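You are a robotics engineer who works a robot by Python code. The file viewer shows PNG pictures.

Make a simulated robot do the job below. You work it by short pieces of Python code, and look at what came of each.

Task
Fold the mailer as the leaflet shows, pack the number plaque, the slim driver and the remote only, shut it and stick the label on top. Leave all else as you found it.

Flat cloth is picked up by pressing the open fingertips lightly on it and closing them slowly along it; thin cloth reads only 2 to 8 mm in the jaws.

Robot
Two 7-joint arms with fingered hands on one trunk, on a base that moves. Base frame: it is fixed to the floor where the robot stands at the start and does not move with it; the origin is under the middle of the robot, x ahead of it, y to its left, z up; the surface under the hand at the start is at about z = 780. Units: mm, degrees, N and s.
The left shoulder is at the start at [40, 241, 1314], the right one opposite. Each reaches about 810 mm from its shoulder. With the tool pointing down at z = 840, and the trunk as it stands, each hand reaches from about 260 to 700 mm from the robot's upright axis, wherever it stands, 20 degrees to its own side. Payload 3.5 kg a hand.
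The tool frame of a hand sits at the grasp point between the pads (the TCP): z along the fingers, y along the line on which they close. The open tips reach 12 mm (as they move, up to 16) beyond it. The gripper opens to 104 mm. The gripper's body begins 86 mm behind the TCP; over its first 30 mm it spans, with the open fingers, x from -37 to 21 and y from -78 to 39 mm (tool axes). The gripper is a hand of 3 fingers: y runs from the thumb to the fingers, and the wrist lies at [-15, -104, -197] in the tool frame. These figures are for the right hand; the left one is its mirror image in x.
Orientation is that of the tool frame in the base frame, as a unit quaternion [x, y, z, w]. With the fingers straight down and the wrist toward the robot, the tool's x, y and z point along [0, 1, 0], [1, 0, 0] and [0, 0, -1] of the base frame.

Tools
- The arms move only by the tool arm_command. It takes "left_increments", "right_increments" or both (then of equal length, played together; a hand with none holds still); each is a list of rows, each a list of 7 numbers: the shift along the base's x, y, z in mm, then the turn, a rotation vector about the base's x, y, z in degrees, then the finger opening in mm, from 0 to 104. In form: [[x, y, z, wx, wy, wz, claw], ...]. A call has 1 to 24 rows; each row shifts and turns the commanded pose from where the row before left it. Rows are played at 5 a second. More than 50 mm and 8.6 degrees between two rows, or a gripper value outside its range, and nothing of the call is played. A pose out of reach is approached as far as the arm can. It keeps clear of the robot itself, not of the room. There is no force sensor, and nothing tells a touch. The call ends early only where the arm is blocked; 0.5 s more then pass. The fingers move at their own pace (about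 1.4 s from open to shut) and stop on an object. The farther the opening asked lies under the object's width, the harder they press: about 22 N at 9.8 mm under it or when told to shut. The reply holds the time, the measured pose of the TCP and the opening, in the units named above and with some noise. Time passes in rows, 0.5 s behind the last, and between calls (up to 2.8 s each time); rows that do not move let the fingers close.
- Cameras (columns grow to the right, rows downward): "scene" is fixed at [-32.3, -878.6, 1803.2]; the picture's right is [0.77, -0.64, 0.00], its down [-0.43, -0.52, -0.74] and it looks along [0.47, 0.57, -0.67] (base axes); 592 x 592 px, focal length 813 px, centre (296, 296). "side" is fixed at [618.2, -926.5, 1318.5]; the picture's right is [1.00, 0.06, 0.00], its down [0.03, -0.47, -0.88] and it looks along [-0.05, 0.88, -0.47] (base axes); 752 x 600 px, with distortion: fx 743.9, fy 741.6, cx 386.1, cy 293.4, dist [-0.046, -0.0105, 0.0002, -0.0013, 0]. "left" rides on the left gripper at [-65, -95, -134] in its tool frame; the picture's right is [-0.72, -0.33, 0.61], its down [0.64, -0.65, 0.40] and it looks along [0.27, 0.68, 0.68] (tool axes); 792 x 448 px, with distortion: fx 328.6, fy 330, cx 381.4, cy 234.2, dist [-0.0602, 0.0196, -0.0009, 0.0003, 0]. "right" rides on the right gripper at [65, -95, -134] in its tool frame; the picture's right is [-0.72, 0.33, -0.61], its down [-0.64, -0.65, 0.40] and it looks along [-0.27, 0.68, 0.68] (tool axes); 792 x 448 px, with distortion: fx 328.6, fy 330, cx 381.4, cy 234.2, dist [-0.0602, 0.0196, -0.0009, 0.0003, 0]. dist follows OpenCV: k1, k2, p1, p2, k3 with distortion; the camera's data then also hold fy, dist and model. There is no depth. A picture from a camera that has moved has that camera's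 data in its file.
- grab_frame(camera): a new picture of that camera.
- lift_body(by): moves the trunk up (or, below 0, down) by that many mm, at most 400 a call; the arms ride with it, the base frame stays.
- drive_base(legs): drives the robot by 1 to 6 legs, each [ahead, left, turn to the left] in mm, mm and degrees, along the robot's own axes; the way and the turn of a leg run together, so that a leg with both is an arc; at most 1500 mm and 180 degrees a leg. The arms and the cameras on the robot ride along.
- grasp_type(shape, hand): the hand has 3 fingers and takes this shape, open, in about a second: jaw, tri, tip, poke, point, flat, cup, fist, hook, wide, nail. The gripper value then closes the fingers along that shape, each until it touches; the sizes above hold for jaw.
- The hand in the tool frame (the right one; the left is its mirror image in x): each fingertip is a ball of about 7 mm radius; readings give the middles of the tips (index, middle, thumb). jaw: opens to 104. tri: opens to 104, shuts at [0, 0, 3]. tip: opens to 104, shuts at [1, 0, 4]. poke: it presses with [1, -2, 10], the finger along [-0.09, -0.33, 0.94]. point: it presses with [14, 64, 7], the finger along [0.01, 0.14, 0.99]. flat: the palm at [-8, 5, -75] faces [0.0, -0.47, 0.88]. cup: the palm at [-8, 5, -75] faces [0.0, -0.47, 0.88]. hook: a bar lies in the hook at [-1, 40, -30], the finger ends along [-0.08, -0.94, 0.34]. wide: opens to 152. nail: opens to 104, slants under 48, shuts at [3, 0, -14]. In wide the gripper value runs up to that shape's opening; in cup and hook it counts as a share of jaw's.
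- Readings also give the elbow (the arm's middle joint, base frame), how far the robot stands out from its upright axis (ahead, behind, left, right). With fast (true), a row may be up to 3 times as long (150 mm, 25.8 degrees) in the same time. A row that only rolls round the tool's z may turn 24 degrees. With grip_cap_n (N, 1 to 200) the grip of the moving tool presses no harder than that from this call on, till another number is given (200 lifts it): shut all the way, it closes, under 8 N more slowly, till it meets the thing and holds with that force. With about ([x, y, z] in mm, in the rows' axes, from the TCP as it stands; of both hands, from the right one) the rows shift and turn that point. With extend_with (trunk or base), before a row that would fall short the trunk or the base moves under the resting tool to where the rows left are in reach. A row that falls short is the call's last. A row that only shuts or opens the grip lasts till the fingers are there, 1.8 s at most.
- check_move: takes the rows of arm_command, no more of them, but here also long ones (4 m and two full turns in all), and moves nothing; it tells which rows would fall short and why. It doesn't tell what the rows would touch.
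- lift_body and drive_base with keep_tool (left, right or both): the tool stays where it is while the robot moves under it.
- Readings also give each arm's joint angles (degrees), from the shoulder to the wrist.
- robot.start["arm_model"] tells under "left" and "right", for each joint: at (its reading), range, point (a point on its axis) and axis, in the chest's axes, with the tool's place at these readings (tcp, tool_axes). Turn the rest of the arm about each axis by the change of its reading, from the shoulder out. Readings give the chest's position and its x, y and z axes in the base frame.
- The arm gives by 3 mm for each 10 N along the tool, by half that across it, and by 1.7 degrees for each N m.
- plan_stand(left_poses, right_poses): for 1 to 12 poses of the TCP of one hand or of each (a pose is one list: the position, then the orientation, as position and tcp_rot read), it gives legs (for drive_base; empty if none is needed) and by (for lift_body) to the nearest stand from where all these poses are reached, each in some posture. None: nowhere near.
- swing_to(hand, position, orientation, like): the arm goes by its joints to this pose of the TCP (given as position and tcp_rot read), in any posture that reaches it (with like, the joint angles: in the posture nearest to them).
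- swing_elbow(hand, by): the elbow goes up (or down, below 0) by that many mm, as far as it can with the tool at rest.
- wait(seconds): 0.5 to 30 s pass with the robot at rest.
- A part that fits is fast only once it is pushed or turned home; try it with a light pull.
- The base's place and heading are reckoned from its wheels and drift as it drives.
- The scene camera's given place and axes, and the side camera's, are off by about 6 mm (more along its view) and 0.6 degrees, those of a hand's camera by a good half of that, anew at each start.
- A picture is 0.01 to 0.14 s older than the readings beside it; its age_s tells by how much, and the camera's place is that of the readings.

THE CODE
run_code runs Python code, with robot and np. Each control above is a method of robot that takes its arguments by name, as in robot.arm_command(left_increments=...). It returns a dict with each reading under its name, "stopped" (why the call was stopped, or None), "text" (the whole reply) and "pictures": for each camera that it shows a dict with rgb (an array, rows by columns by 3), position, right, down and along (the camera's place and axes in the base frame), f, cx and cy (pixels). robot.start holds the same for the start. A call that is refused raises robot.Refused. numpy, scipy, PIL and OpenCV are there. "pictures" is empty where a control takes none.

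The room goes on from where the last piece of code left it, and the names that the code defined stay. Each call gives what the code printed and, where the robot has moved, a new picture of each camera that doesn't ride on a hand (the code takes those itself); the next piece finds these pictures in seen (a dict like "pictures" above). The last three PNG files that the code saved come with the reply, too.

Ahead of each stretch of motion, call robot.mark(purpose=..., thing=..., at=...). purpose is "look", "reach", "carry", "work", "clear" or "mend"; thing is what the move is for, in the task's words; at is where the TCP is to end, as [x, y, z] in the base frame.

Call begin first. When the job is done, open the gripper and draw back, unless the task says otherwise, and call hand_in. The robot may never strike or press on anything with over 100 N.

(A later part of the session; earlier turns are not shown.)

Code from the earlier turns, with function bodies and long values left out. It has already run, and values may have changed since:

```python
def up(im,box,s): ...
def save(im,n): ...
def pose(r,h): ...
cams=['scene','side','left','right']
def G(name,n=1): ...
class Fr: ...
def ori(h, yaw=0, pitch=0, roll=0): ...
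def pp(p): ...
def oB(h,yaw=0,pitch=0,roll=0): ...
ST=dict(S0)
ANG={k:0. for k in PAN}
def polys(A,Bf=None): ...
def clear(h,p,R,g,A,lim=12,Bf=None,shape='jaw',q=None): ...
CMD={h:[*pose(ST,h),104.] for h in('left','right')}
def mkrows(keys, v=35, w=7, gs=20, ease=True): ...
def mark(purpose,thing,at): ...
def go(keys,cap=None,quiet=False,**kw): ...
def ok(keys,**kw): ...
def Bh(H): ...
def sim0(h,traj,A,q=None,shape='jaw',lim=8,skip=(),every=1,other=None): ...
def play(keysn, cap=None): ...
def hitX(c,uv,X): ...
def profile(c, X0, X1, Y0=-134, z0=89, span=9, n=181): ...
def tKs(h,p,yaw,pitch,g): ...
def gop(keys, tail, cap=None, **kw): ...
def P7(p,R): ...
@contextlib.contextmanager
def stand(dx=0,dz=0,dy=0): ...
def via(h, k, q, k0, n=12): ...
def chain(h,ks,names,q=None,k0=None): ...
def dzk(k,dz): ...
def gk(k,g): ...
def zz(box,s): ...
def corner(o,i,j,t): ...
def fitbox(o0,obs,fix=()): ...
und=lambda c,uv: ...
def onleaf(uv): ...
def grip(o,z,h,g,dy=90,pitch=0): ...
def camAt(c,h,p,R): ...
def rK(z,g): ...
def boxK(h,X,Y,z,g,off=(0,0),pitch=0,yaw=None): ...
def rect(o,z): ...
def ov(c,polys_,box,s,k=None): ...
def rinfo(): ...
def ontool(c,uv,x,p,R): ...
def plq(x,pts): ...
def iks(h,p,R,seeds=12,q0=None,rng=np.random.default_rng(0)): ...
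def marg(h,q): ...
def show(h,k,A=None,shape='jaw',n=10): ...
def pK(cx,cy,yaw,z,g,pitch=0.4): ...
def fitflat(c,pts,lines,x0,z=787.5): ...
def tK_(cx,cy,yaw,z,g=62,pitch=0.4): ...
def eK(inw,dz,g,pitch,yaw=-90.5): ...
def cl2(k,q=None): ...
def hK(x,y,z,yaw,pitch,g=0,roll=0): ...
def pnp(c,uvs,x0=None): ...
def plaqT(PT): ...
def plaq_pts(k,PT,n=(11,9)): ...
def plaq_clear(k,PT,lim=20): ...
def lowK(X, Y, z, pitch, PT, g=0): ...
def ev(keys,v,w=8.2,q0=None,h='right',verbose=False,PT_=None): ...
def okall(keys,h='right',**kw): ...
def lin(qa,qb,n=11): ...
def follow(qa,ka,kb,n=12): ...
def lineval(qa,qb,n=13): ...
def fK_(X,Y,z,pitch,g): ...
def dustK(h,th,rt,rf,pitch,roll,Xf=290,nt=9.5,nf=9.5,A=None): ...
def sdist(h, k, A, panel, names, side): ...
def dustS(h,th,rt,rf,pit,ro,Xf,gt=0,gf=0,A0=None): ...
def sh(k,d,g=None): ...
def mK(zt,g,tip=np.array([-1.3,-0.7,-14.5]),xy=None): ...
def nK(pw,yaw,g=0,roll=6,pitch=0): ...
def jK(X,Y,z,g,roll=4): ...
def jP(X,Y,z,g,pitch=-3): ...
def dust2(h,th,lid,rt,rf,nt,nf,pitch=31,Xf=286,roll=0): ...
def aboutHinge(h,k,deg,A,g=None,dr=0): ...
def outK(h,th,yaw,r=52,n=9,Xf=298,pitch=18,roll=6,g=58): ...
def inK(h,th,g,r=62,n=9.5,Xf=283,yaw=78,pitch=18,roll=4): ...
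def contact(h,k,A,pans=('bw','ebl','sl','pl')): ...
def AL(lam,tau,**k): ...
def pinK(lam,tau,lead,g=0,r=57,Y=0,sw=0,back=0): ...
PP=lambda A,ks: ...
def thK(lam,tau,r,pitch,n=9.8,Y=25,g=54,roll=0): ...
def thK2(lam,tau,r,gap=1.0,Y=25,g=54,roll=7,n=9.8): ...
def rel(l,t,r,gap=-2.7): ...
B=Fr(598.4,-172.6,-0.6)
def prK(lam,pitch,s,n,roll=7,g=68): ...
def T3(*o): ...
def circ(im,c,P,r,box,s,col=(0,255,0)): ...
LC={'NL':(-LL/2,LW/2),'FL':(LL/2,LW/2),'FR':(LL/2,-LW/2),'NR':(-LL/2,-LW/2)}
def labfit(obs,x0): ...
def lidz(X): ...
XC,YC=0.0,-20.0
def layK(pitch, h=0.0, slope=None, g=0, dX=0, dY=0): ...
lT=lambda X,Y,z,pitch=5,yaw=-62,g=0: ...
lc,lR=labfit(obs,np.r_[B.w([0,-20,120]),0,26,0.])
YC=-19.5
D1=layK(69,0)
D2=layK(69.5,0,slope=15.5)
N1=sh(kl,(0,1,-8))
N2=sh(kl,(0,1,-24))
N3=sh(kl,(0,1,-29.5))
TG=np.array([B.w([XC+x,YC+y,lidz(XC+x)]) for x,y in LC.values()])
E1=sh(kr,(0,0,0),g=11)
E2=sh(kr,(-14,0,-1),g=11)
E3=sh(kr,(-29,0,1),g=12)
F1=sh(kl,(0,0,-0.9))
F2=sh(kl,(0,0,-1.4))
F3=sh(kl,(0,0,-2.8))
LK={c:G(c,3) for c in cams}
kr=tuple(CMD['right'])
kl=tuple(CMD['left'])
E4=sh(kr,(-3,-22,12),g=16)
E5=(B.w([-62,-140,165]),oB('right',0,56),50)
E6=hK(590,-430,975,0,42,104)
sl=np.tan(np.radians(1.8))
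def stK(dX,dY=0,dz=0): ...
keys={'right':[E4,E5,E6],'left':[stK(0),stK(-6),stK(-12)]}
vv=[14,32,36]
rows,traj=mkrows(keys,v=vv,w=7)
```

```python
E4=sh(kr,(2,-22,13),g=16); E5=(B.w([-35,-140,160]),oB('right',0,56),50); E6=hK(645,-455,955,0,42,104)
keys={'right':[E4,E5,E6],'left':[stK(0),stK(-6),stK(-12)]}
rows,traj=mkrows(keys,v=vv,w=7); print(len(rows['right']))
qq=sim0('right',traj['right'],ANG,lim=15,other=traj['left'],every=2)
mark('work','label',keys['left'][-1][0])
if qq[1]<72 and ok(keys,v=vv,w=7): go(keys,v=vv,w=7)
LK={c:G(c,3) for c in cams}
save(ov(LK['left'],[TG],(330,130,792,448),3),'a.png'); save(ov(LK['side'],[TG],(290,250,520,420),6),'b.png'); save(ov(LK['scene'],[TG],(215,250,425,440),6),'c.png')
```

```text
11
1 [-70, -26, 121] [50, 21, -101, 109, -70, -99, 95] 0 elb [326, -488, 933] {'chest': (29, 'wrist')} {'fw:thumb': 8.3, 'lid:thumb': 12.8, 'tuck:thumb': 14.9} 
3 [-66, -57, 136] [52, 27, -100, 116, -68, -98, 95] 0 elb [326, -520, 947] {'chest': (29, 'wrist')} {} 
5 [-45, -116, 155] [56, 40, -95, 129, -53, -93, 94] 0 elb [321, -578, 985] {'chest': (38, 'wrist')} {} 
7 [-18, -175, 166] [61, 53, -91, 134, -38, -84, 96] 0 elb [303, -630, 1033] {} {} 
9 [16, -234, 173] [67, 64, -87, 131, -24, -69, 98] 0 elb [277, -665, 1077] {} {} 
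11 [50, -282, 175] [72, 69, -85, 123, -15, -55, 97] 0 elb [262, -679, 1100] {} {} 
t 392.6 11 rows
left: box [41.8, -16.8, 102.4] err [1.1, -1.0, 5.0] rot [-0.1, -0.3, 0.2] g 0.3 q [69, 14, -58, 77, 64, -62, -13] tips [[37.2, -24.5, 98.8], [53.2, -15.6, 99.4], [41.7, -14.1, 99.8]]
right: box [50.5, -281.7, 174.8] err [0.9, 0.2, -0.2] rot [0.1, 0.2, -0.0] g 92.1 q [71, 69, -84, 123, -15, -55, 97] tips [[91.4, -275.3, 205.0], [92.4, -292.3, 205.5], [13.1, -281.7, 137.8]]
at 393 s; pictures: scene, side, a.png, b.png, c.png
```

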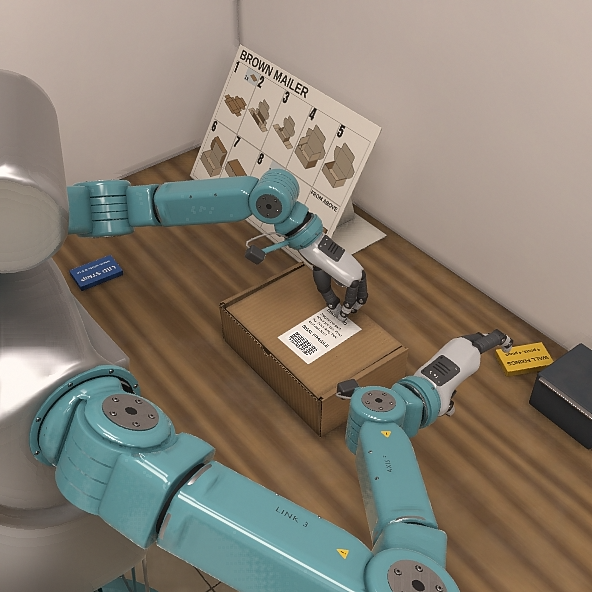

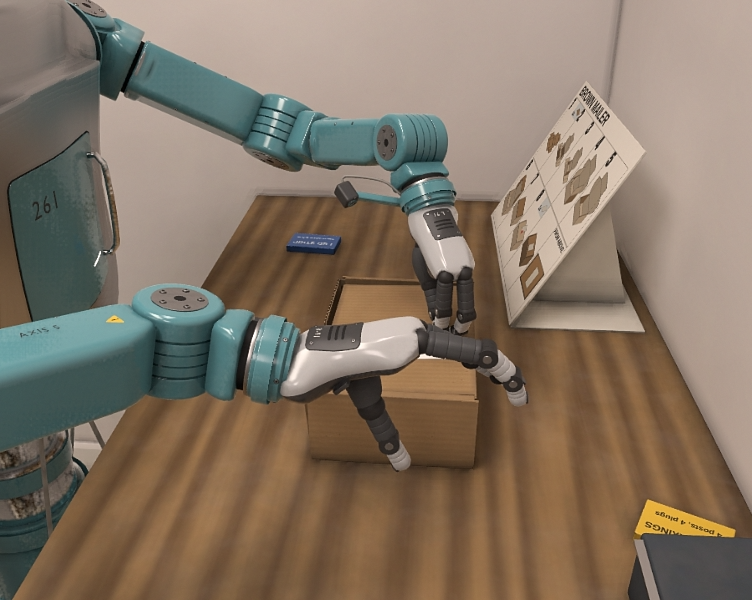

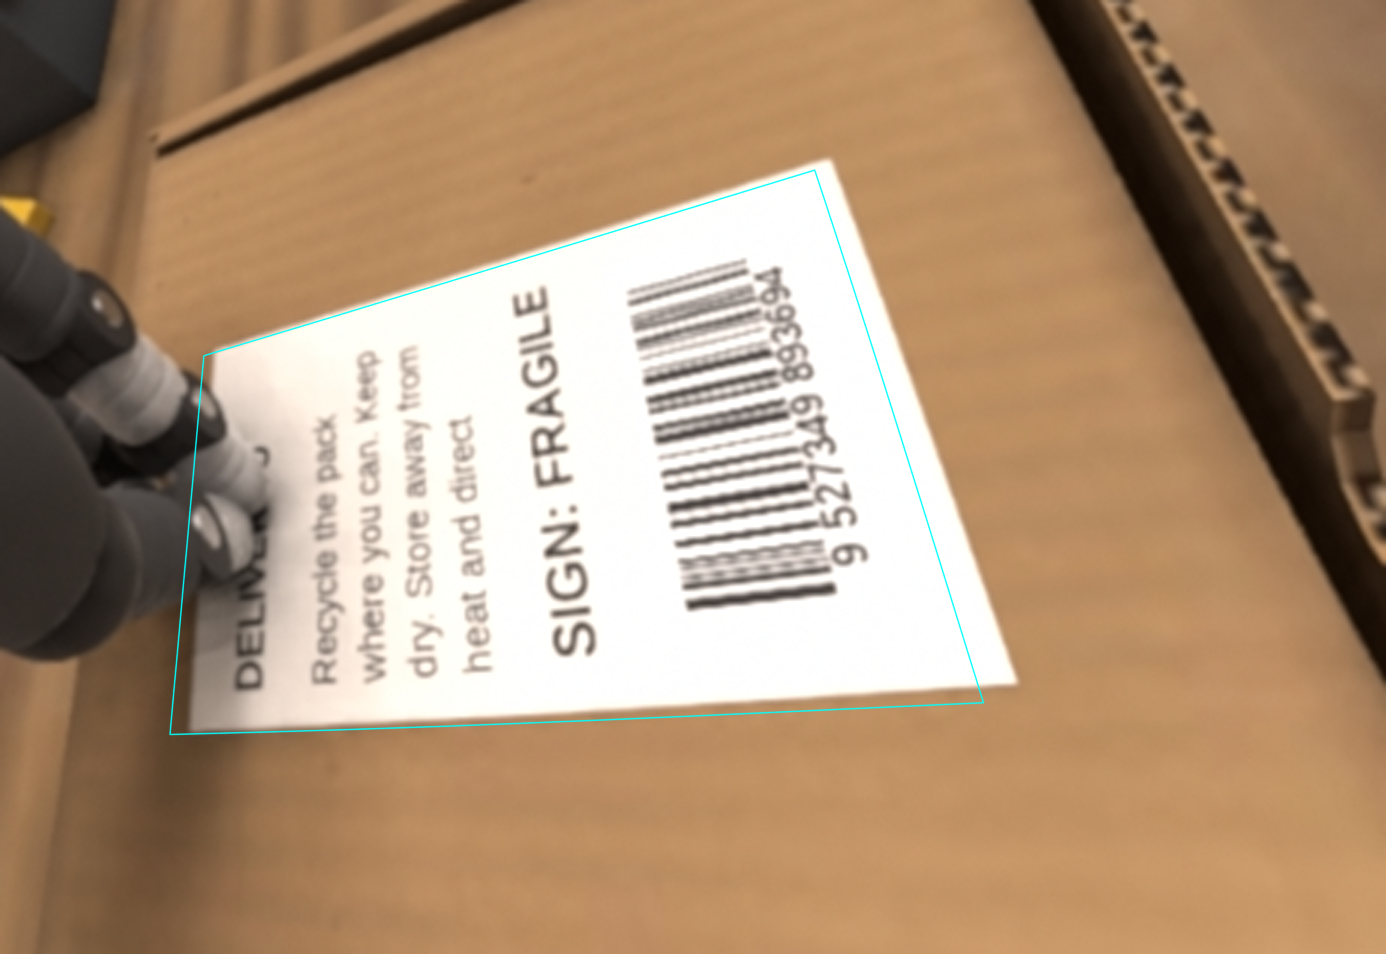

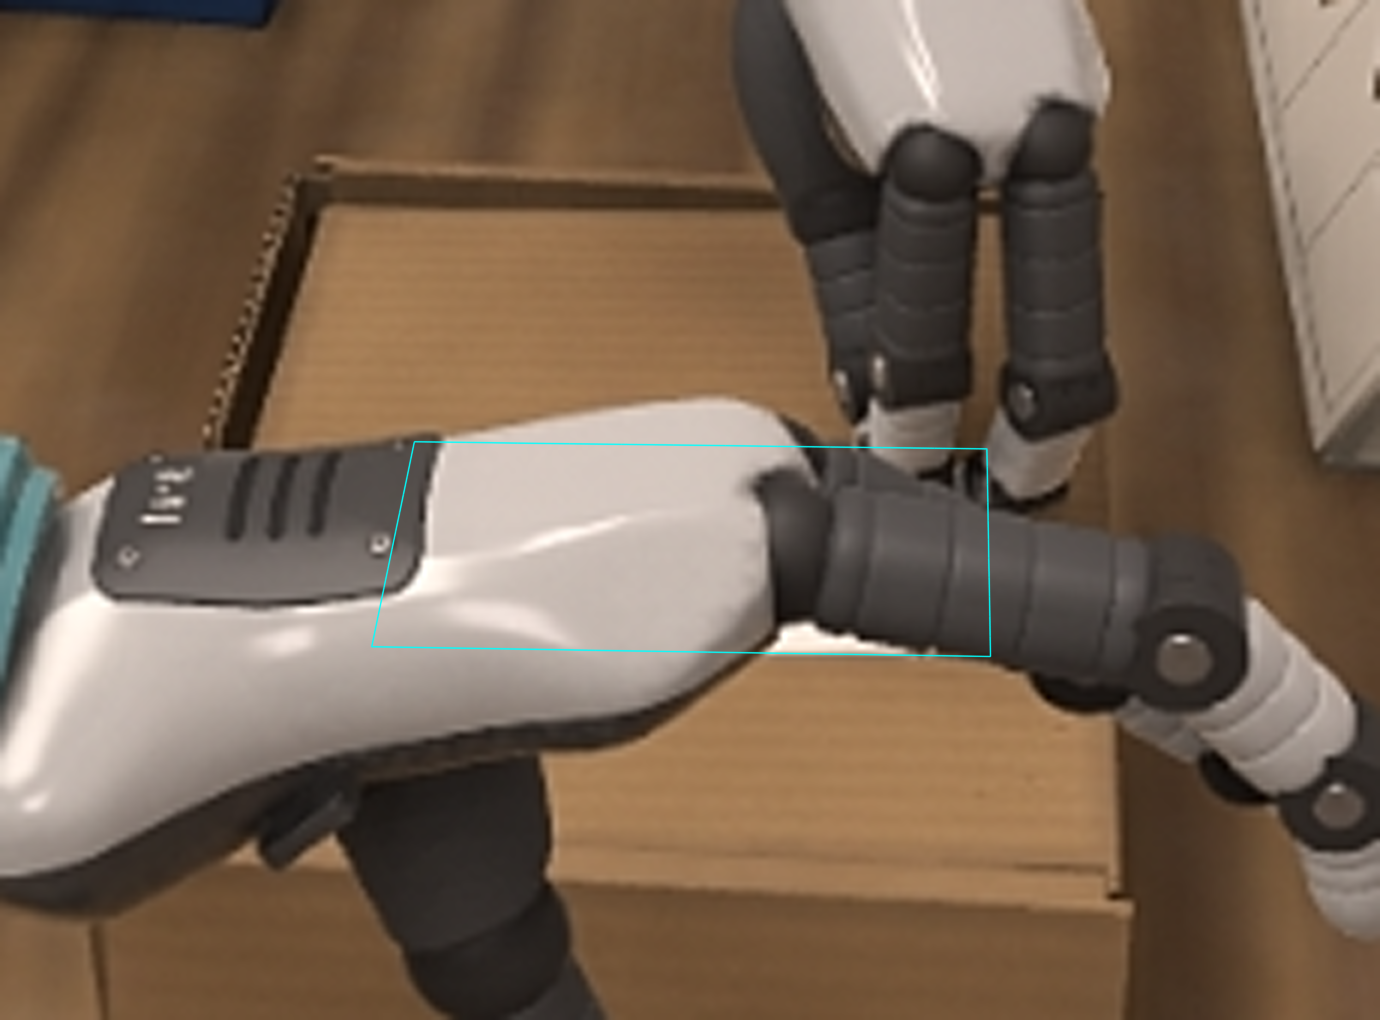

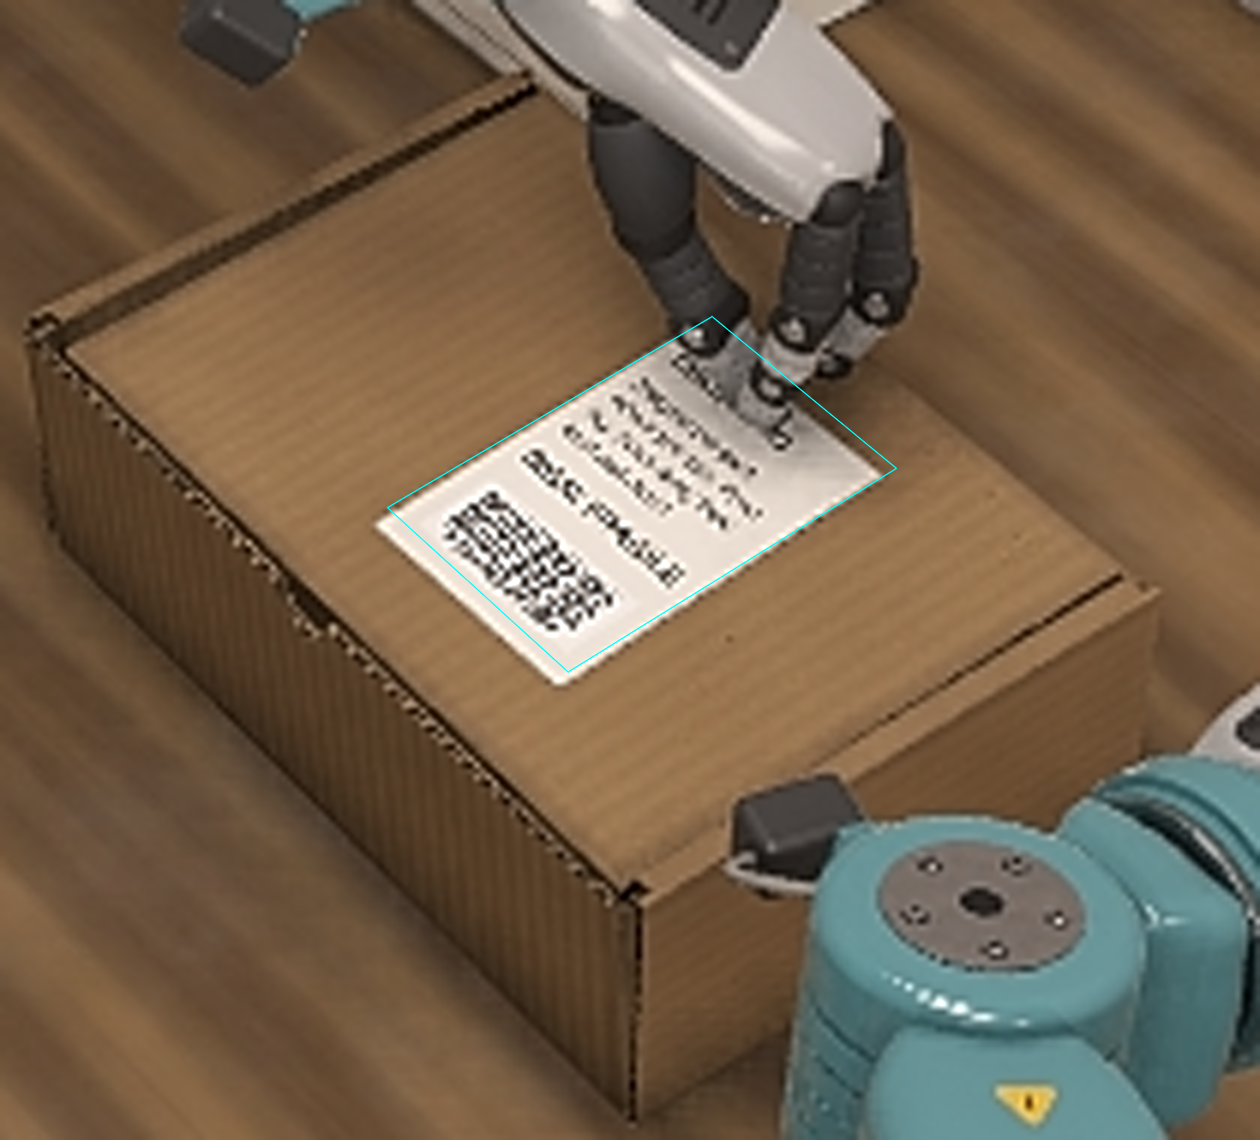

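```python
B=Fr(*(B.w([-6.5,-0.3,0])[:2]),B.yaw)
k0=tuple(CMD['left']); c0=B.l(k0[0]); print(pp(c0))
def dab(X,Y,h=0): return (B.w([X,Y,c0[2]+(X-c0[0])*np.tan(np.radians(2.1))+h]),k0[1],0)
pts=[(30,-38),(30,0),(-4,-19),(-39,-38),(-39,0)]
seq=[]; prev=c0[:2]
for X,Y in pts:
    seq.append([(dab(*prev,11),1),(dab(*(prev*.5+np.array([X,Y])*.5),16),1),(dab(X,Y,12),1),(dab(X,Y,5),1),(dab(X,Y,0),1),(dab(X,Y,0),2)]); prev=np.array([X,Y],float)
flat=[k for s in seq for k,n in s]
sim0('left',flat,ANG,lim=0,every=6,skip=('lid',),other=[tuple(CMD['right'])]*len(flat))
mark('work','label',dab(*pts[2])[0])
play({'left':sum(seq[:3],[])})
cA=G('left',2); save(ov(cA,[],(330,100,792,448),3),'a.png')
mark('work','label',dab(*pts[-1])[0])
play({'left':sum(seq[3:],[])})
LK={c:G(c,3) for c in cams}
TG=np.array([B.w([XC+x,YC+y,lidz(XC+x)]) for x,y in LC.values()])
save(ov(LK['left'],[TG],(0,0,792,448),2),'b.png'); save(ov(LK['scene'],[TG,polys(ANG)['lid']],(215,250,425,440),6),'c.png')
```

```text
[47.1, -15.5, 97.4]
1 [47, -16, 108] [70, 14, -58, 78, 64, -63, -13] 0 elb [405, 123, 1023] {} {} 
7 [30, -38, 108] [69, 12, -60, 81, 61, -63, -8] 0 elb [404, 115, 1019] {} {} 
13 [30, 0, 108] [68, 18, -58, 85, 64, -64, -10] 0 elb [397, 145, 1017] {} {} 
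19 [-4, -19, 107] [66, 18, -60, 93, 59, -65, -2] 0 elb [391, 146, 1007] {} {} 
25 [-39, -38, 105] [64, 18, -62, 100, 54, -67, 5] 0 elb [386, 143, 998] {} {} 
30 [-39, 0, 94] [61, 24, -60, 103, 56, -65, 2] 0 elb [372, 176, 994] {} {} 
t 397.1
left: box [-7.9, -19.4, 99.0] err [-3.9, -0.3, 3.5] rot [-0.0, -0.2, 0.2] g 0.3 q [65, 18, -60, 93, 58, -64, -2] tips [[-11.7, -25.8, 95.4], [3.0, -17.0, 95.6], [-9.0, -15.6, 96.0]]
right: box [56.1, -281.6, 174.4] err [0.0, 0.0, -0.6] rot [0.1, 0.1, -0.2] g 106.2 q [71, 69, -84, 123, -15, -55, 97] tips [[101.7, -275.0, 210.7], [102.8, -292.3, 210.5], [11.5, -281.7, 133.9]]
t 400.0
left: box [-41.3, -0.8, 99.0] err [-2.3, -0.8, 4.7] rot [-0.3, -0.2, 0.4] g 0.3 q [61, 24, -60, 104, 56, -66, 2] tips [[-45.0, -7.3, 95.4], [-30.4, 1.5, 95.6], [-42.0, 3.8, 96.7]]
right: box [56.1, -281.9, 174.1] err [0.0, -0.3, -0.9] rot [0.1, 0.1, -0.2] g 106.2 q [71, 69, -84, 123, -15, -55, 97] tips [[101.7, -275.3, 210.4], [102.8, -292.6, 210.2], [11.5, -282.0, 133.6]]
at 400 s; pictures: scene, side, a.png, b.png, c.png
```

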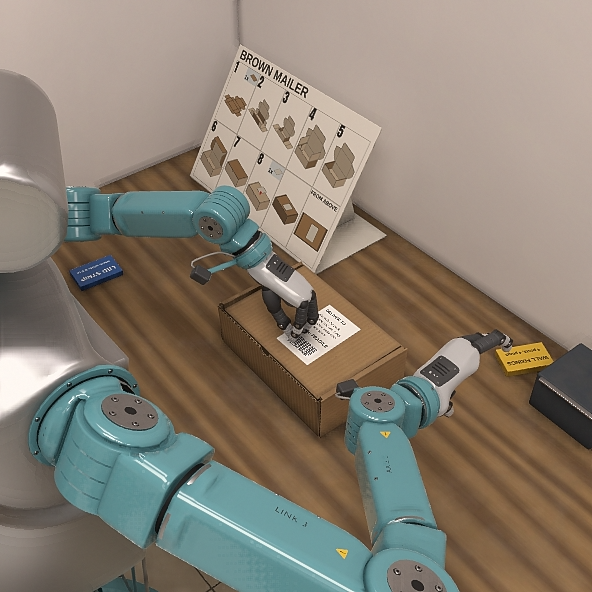

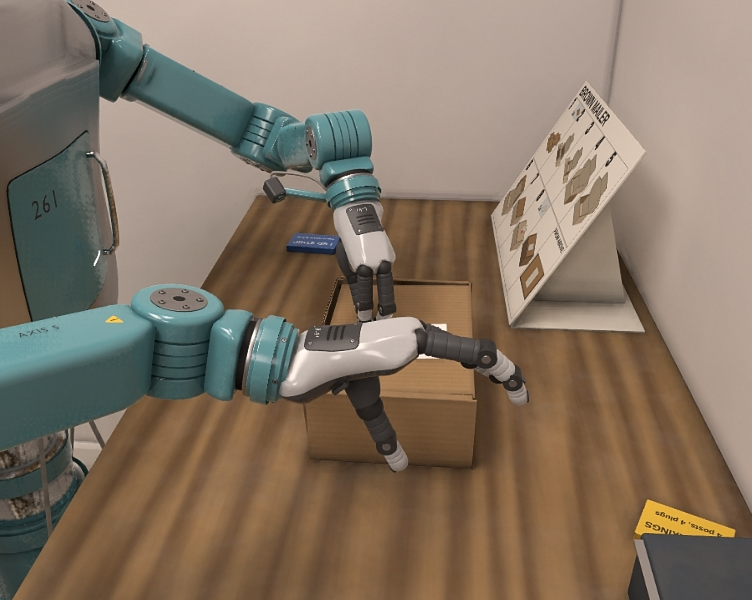

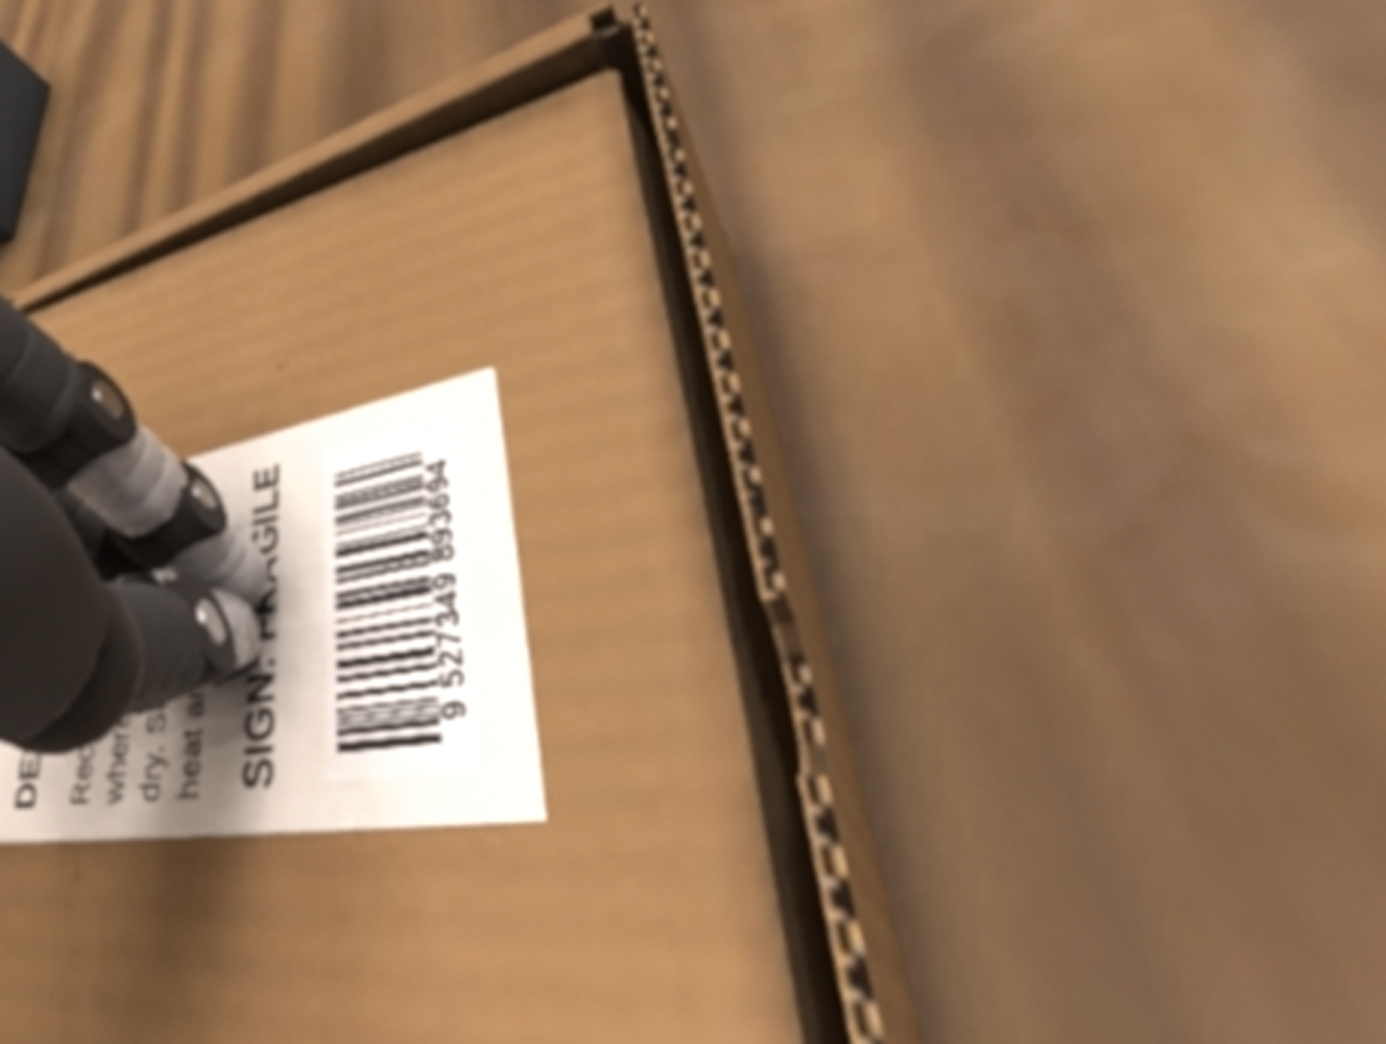

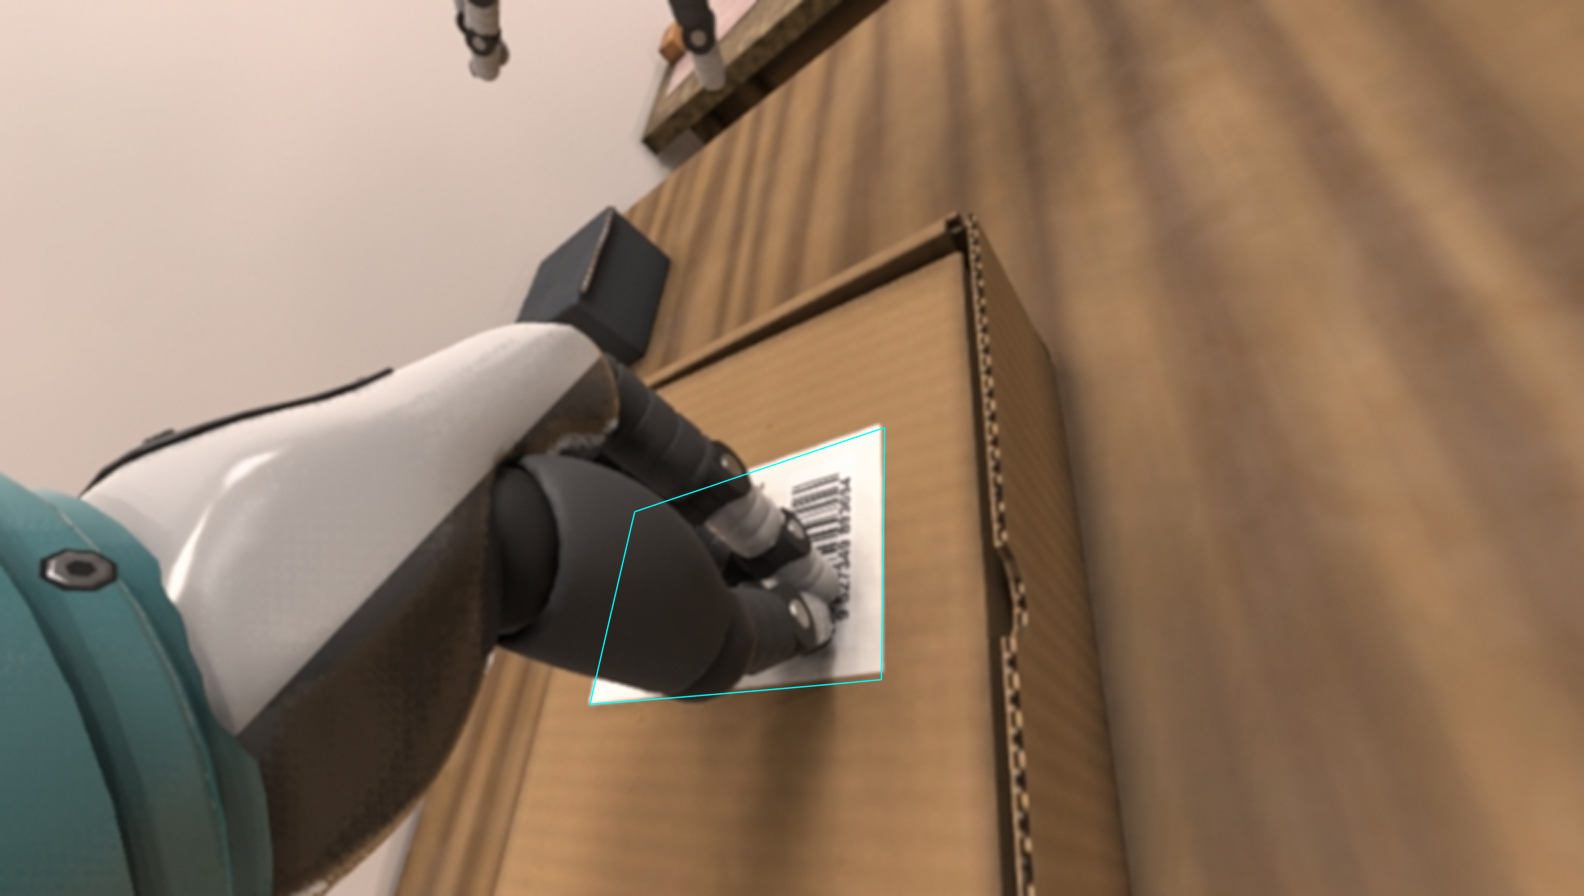

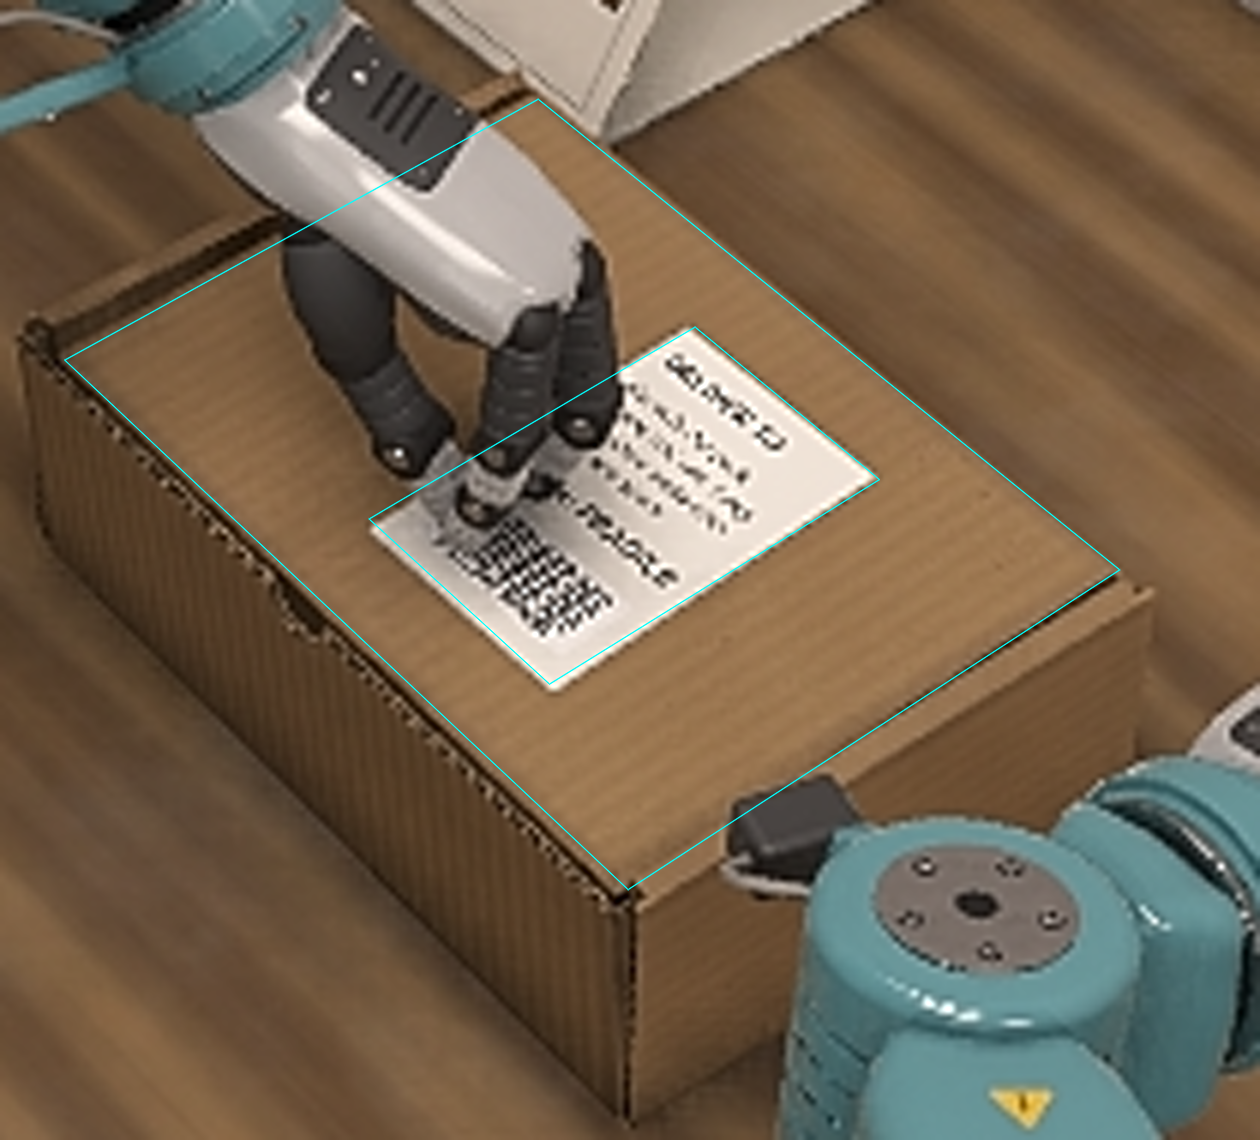

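```python
kl=tuple(CMD['left'])
U1=sh(kl,(0,0,22)); U2=(B.w([-42,70,170]),oB('left',-52,10),40); U3=(np.array([555,90,1000.]),ori('left',-30,18),104)
keys={'left':[U1,U2,U3]}; vv=[14,34,42]
rows,traj=mkrows(keys,v=vv,w=7)
qq=sim0('left',traj['left'],ANG,lim=12,every=2)
mark('clear','label',U3[0])
if qq[1]<70 and ok(keys,v=vv,w=7): go(keys,v=vv,w=7,cap=200)
LK={c:G(c,4) for c in cams}
save(up(LK['scene']['rgb'],(205,245,425,445),6),'a.png'); save(up(LK['side']['rgb'],(280,250,530,480),5),'b.png'); save(up(LK['left']['rgb'],(0,0,792,448),2),'c.png')
```

```text
1 [-39, 0, 101] [62, 24, -60, 103, 57, -66, 2] 0 elb [373, 175, 997] {} {'lid:thumb': 2.5, 'lid:index': 3.8, 'lid:middle': 3.3} 
3 [-40, 14, 136] [64, 27, -57, 108, 58, -69, 6] 0 elb [374, 188, 1009] {} {} 
5 [-42, 79, 174] [61, 39, -50, 119, 59, -69, 13] 0 elb [344, 246, 1019] {} {} 
7 [-42, 150, 199] [57, 51, -41, 126, 61, -66, 18] 0 elb [301, 298, 1038] {} {} 
9 [-40, 234, 217] [49, 67, -32, 128, 65, -56, 20] 0 elb [237, 347, 1074] {} {} 
10 [-40, 262, 220] [45, 73, -30, 128, 66, -51, 20] 0 elb [215, 359, 1092] {} {}
at 400 s; pictures: a.png, b.png, c.png
```

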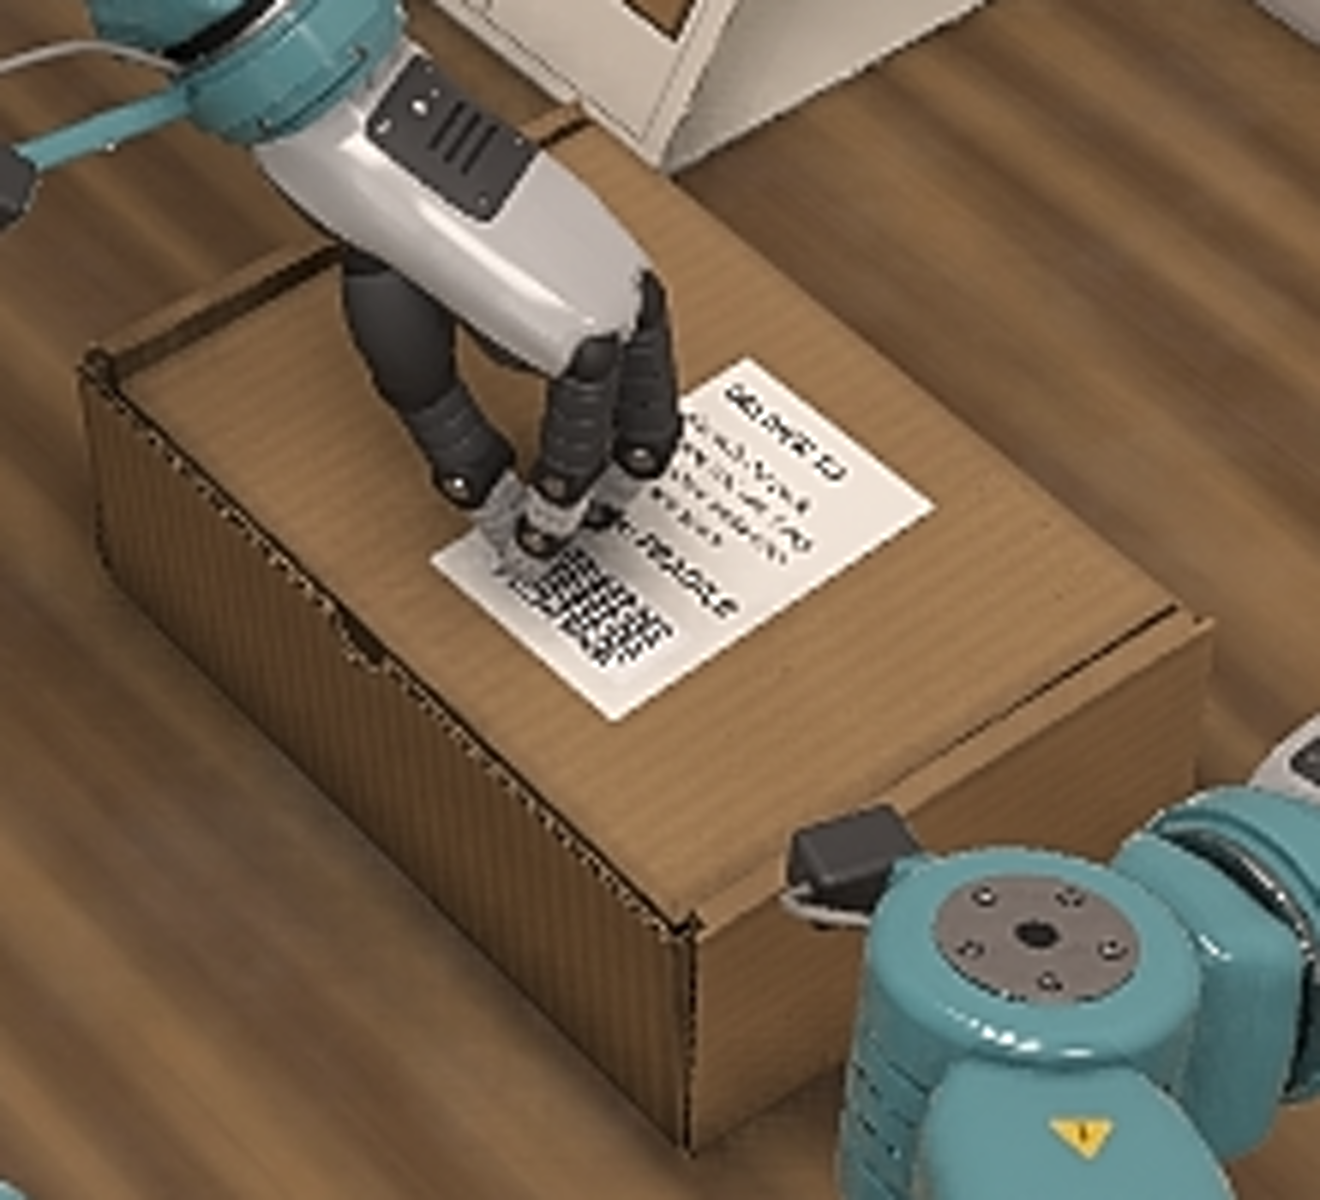

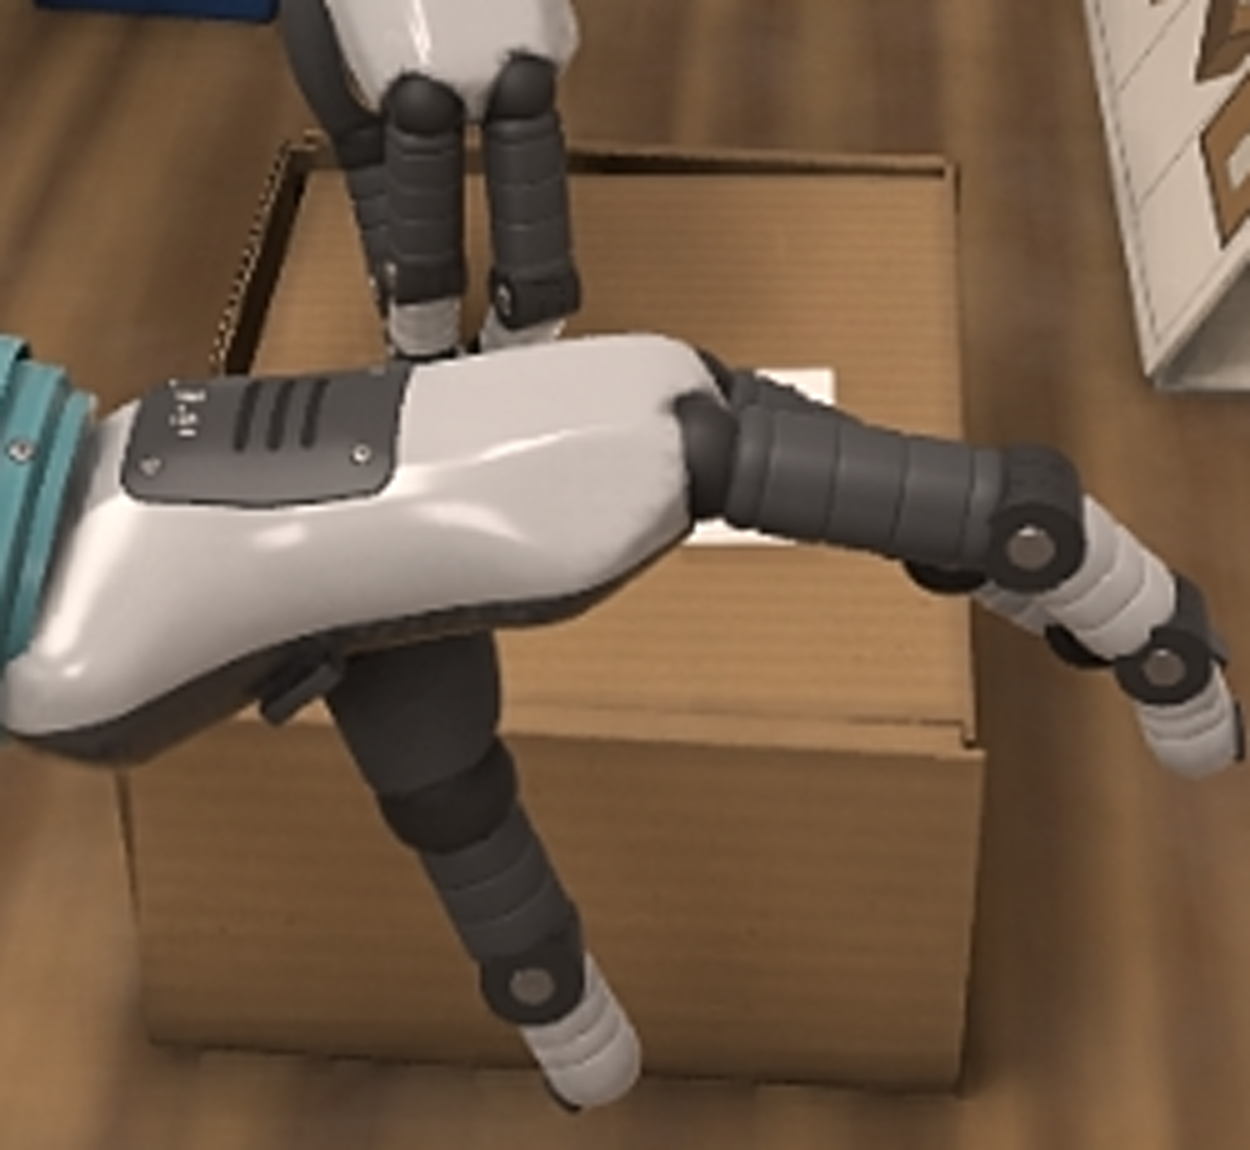

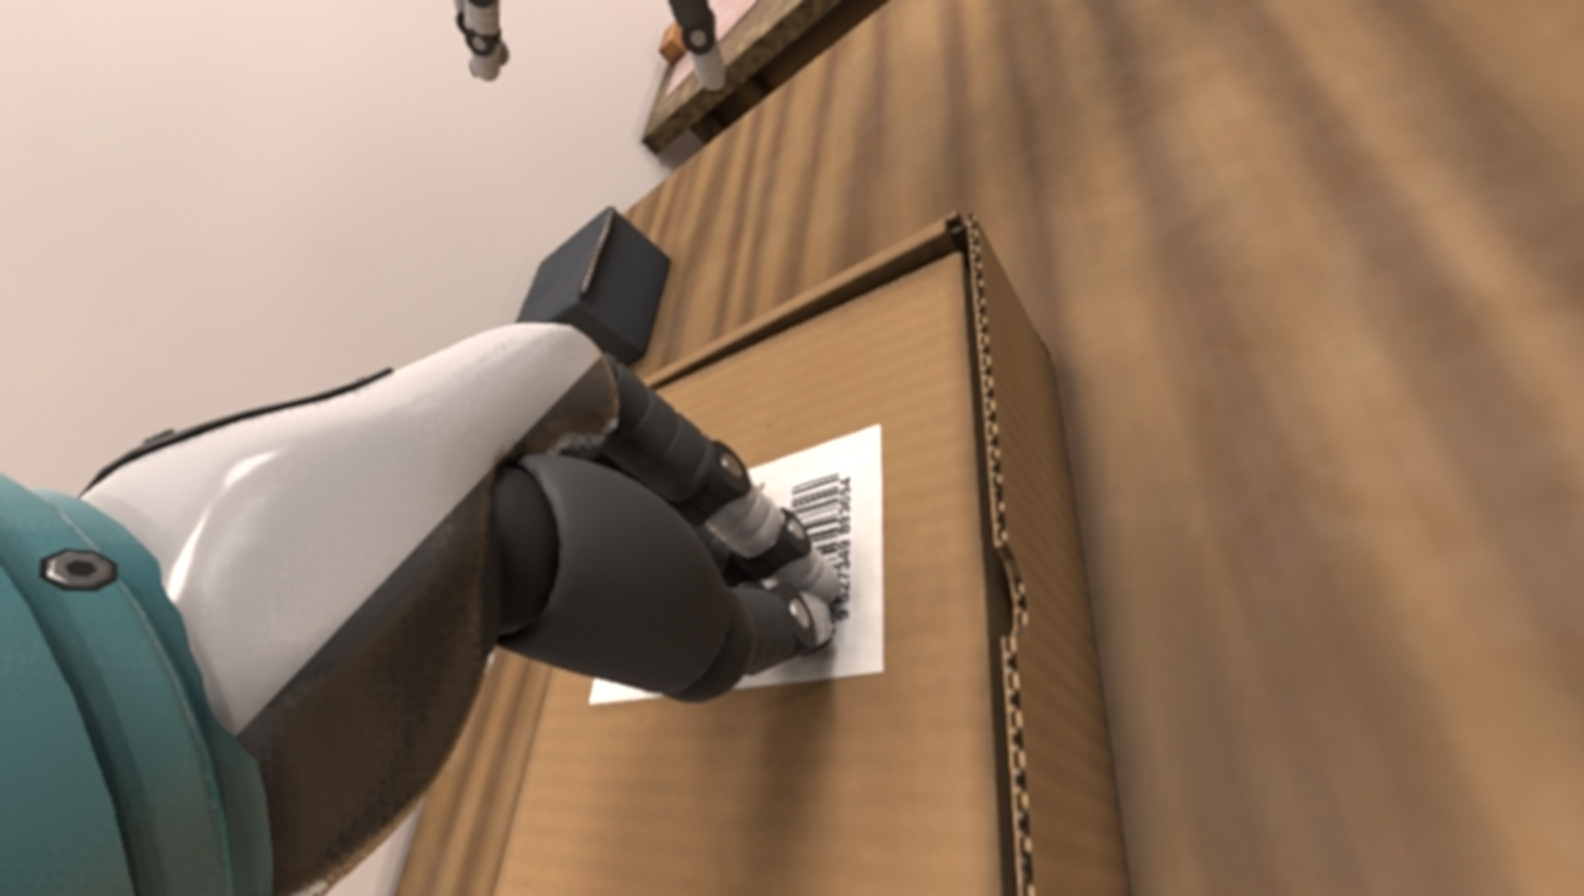

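```python
U2=(B.w([-36,62,170]),oB('left',-55,10),40); U3=(np.array([580,55,1000.]),ori('left',-45,15),104)
keys={'left':[U1,U2,U3]}
rows,traj=mkrows(keys,v=vv,w=7)
qq=sim0('left',traj['left'],ANG,lim=12,every=2)
mark('clear','label',U3[0])
if qq[1]<72 and ok(keys,v=vv,w=7): go(keys,v=vv,w=7,cap=200)
LK={c:G(c,4) for c in cams}
save(up(LK['scene']['rgb'],(205,245,425,445),6),'a.png'); save(up(LK['right']['rgb'],(0,0,792,448),2),'b.png'); save(up(LK['left']['rgb'],(0,0,792,448),2),'c.png')
```

```text
1 [-39, 0, 101] [62, 24, -60, 103, 57, -66, 2] 0 elb [373, 175, 997] {} {'lid:thumb': 2.5, 'lid:index': 3.7, 'lid:middle': 3.3} 
3 [-38, 16, 138] [64, 27, -57, 108, 59, -69, 5] 0 elb [374, 190, 1010] {} {} 
5 [-35, 81, 179] [62, 38, -49, 117, 62, -68, 9] 0 elb [347, 245, 1023] {} {} 
7 [-25, 155, 206] [60, 50, -41, 119, 71, -64, 5] 0 elb [310, 295, 1043] {} {} 
9 [-14, 228, 220] [56, 60, -35, 115, 80, -60, -3] 0 elb [272, 328, 1064] {} {} 
t 402.3 9 rows
left: box [-14.4, 225.9, 218.6] err [-0.1, -1.8, -1.4] rot [-0.2, -0.2, 0.1] g 53.0 q [56, 60, -36, 116, 80, -60, -2] tips [[7.7, 195.8, 224.0], [19.0, 209.0, 224.3], [-39.0, 250.5, 206.4]]
right: box [55.8, -282.2, 173.7] err [-0.3, -0.6, -1.3] rot [0.1, 0.1, -0.2] g 106.2 q [71, 69, -84, 123, -15, -55, 97] tips [[101.4, -275.6, 210.0], [102.5, -293.0, 209.8], [11.2, -282.3, 133.2]]
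at 406 s; pictures: scene, side, a.png, b.png, c.png
```

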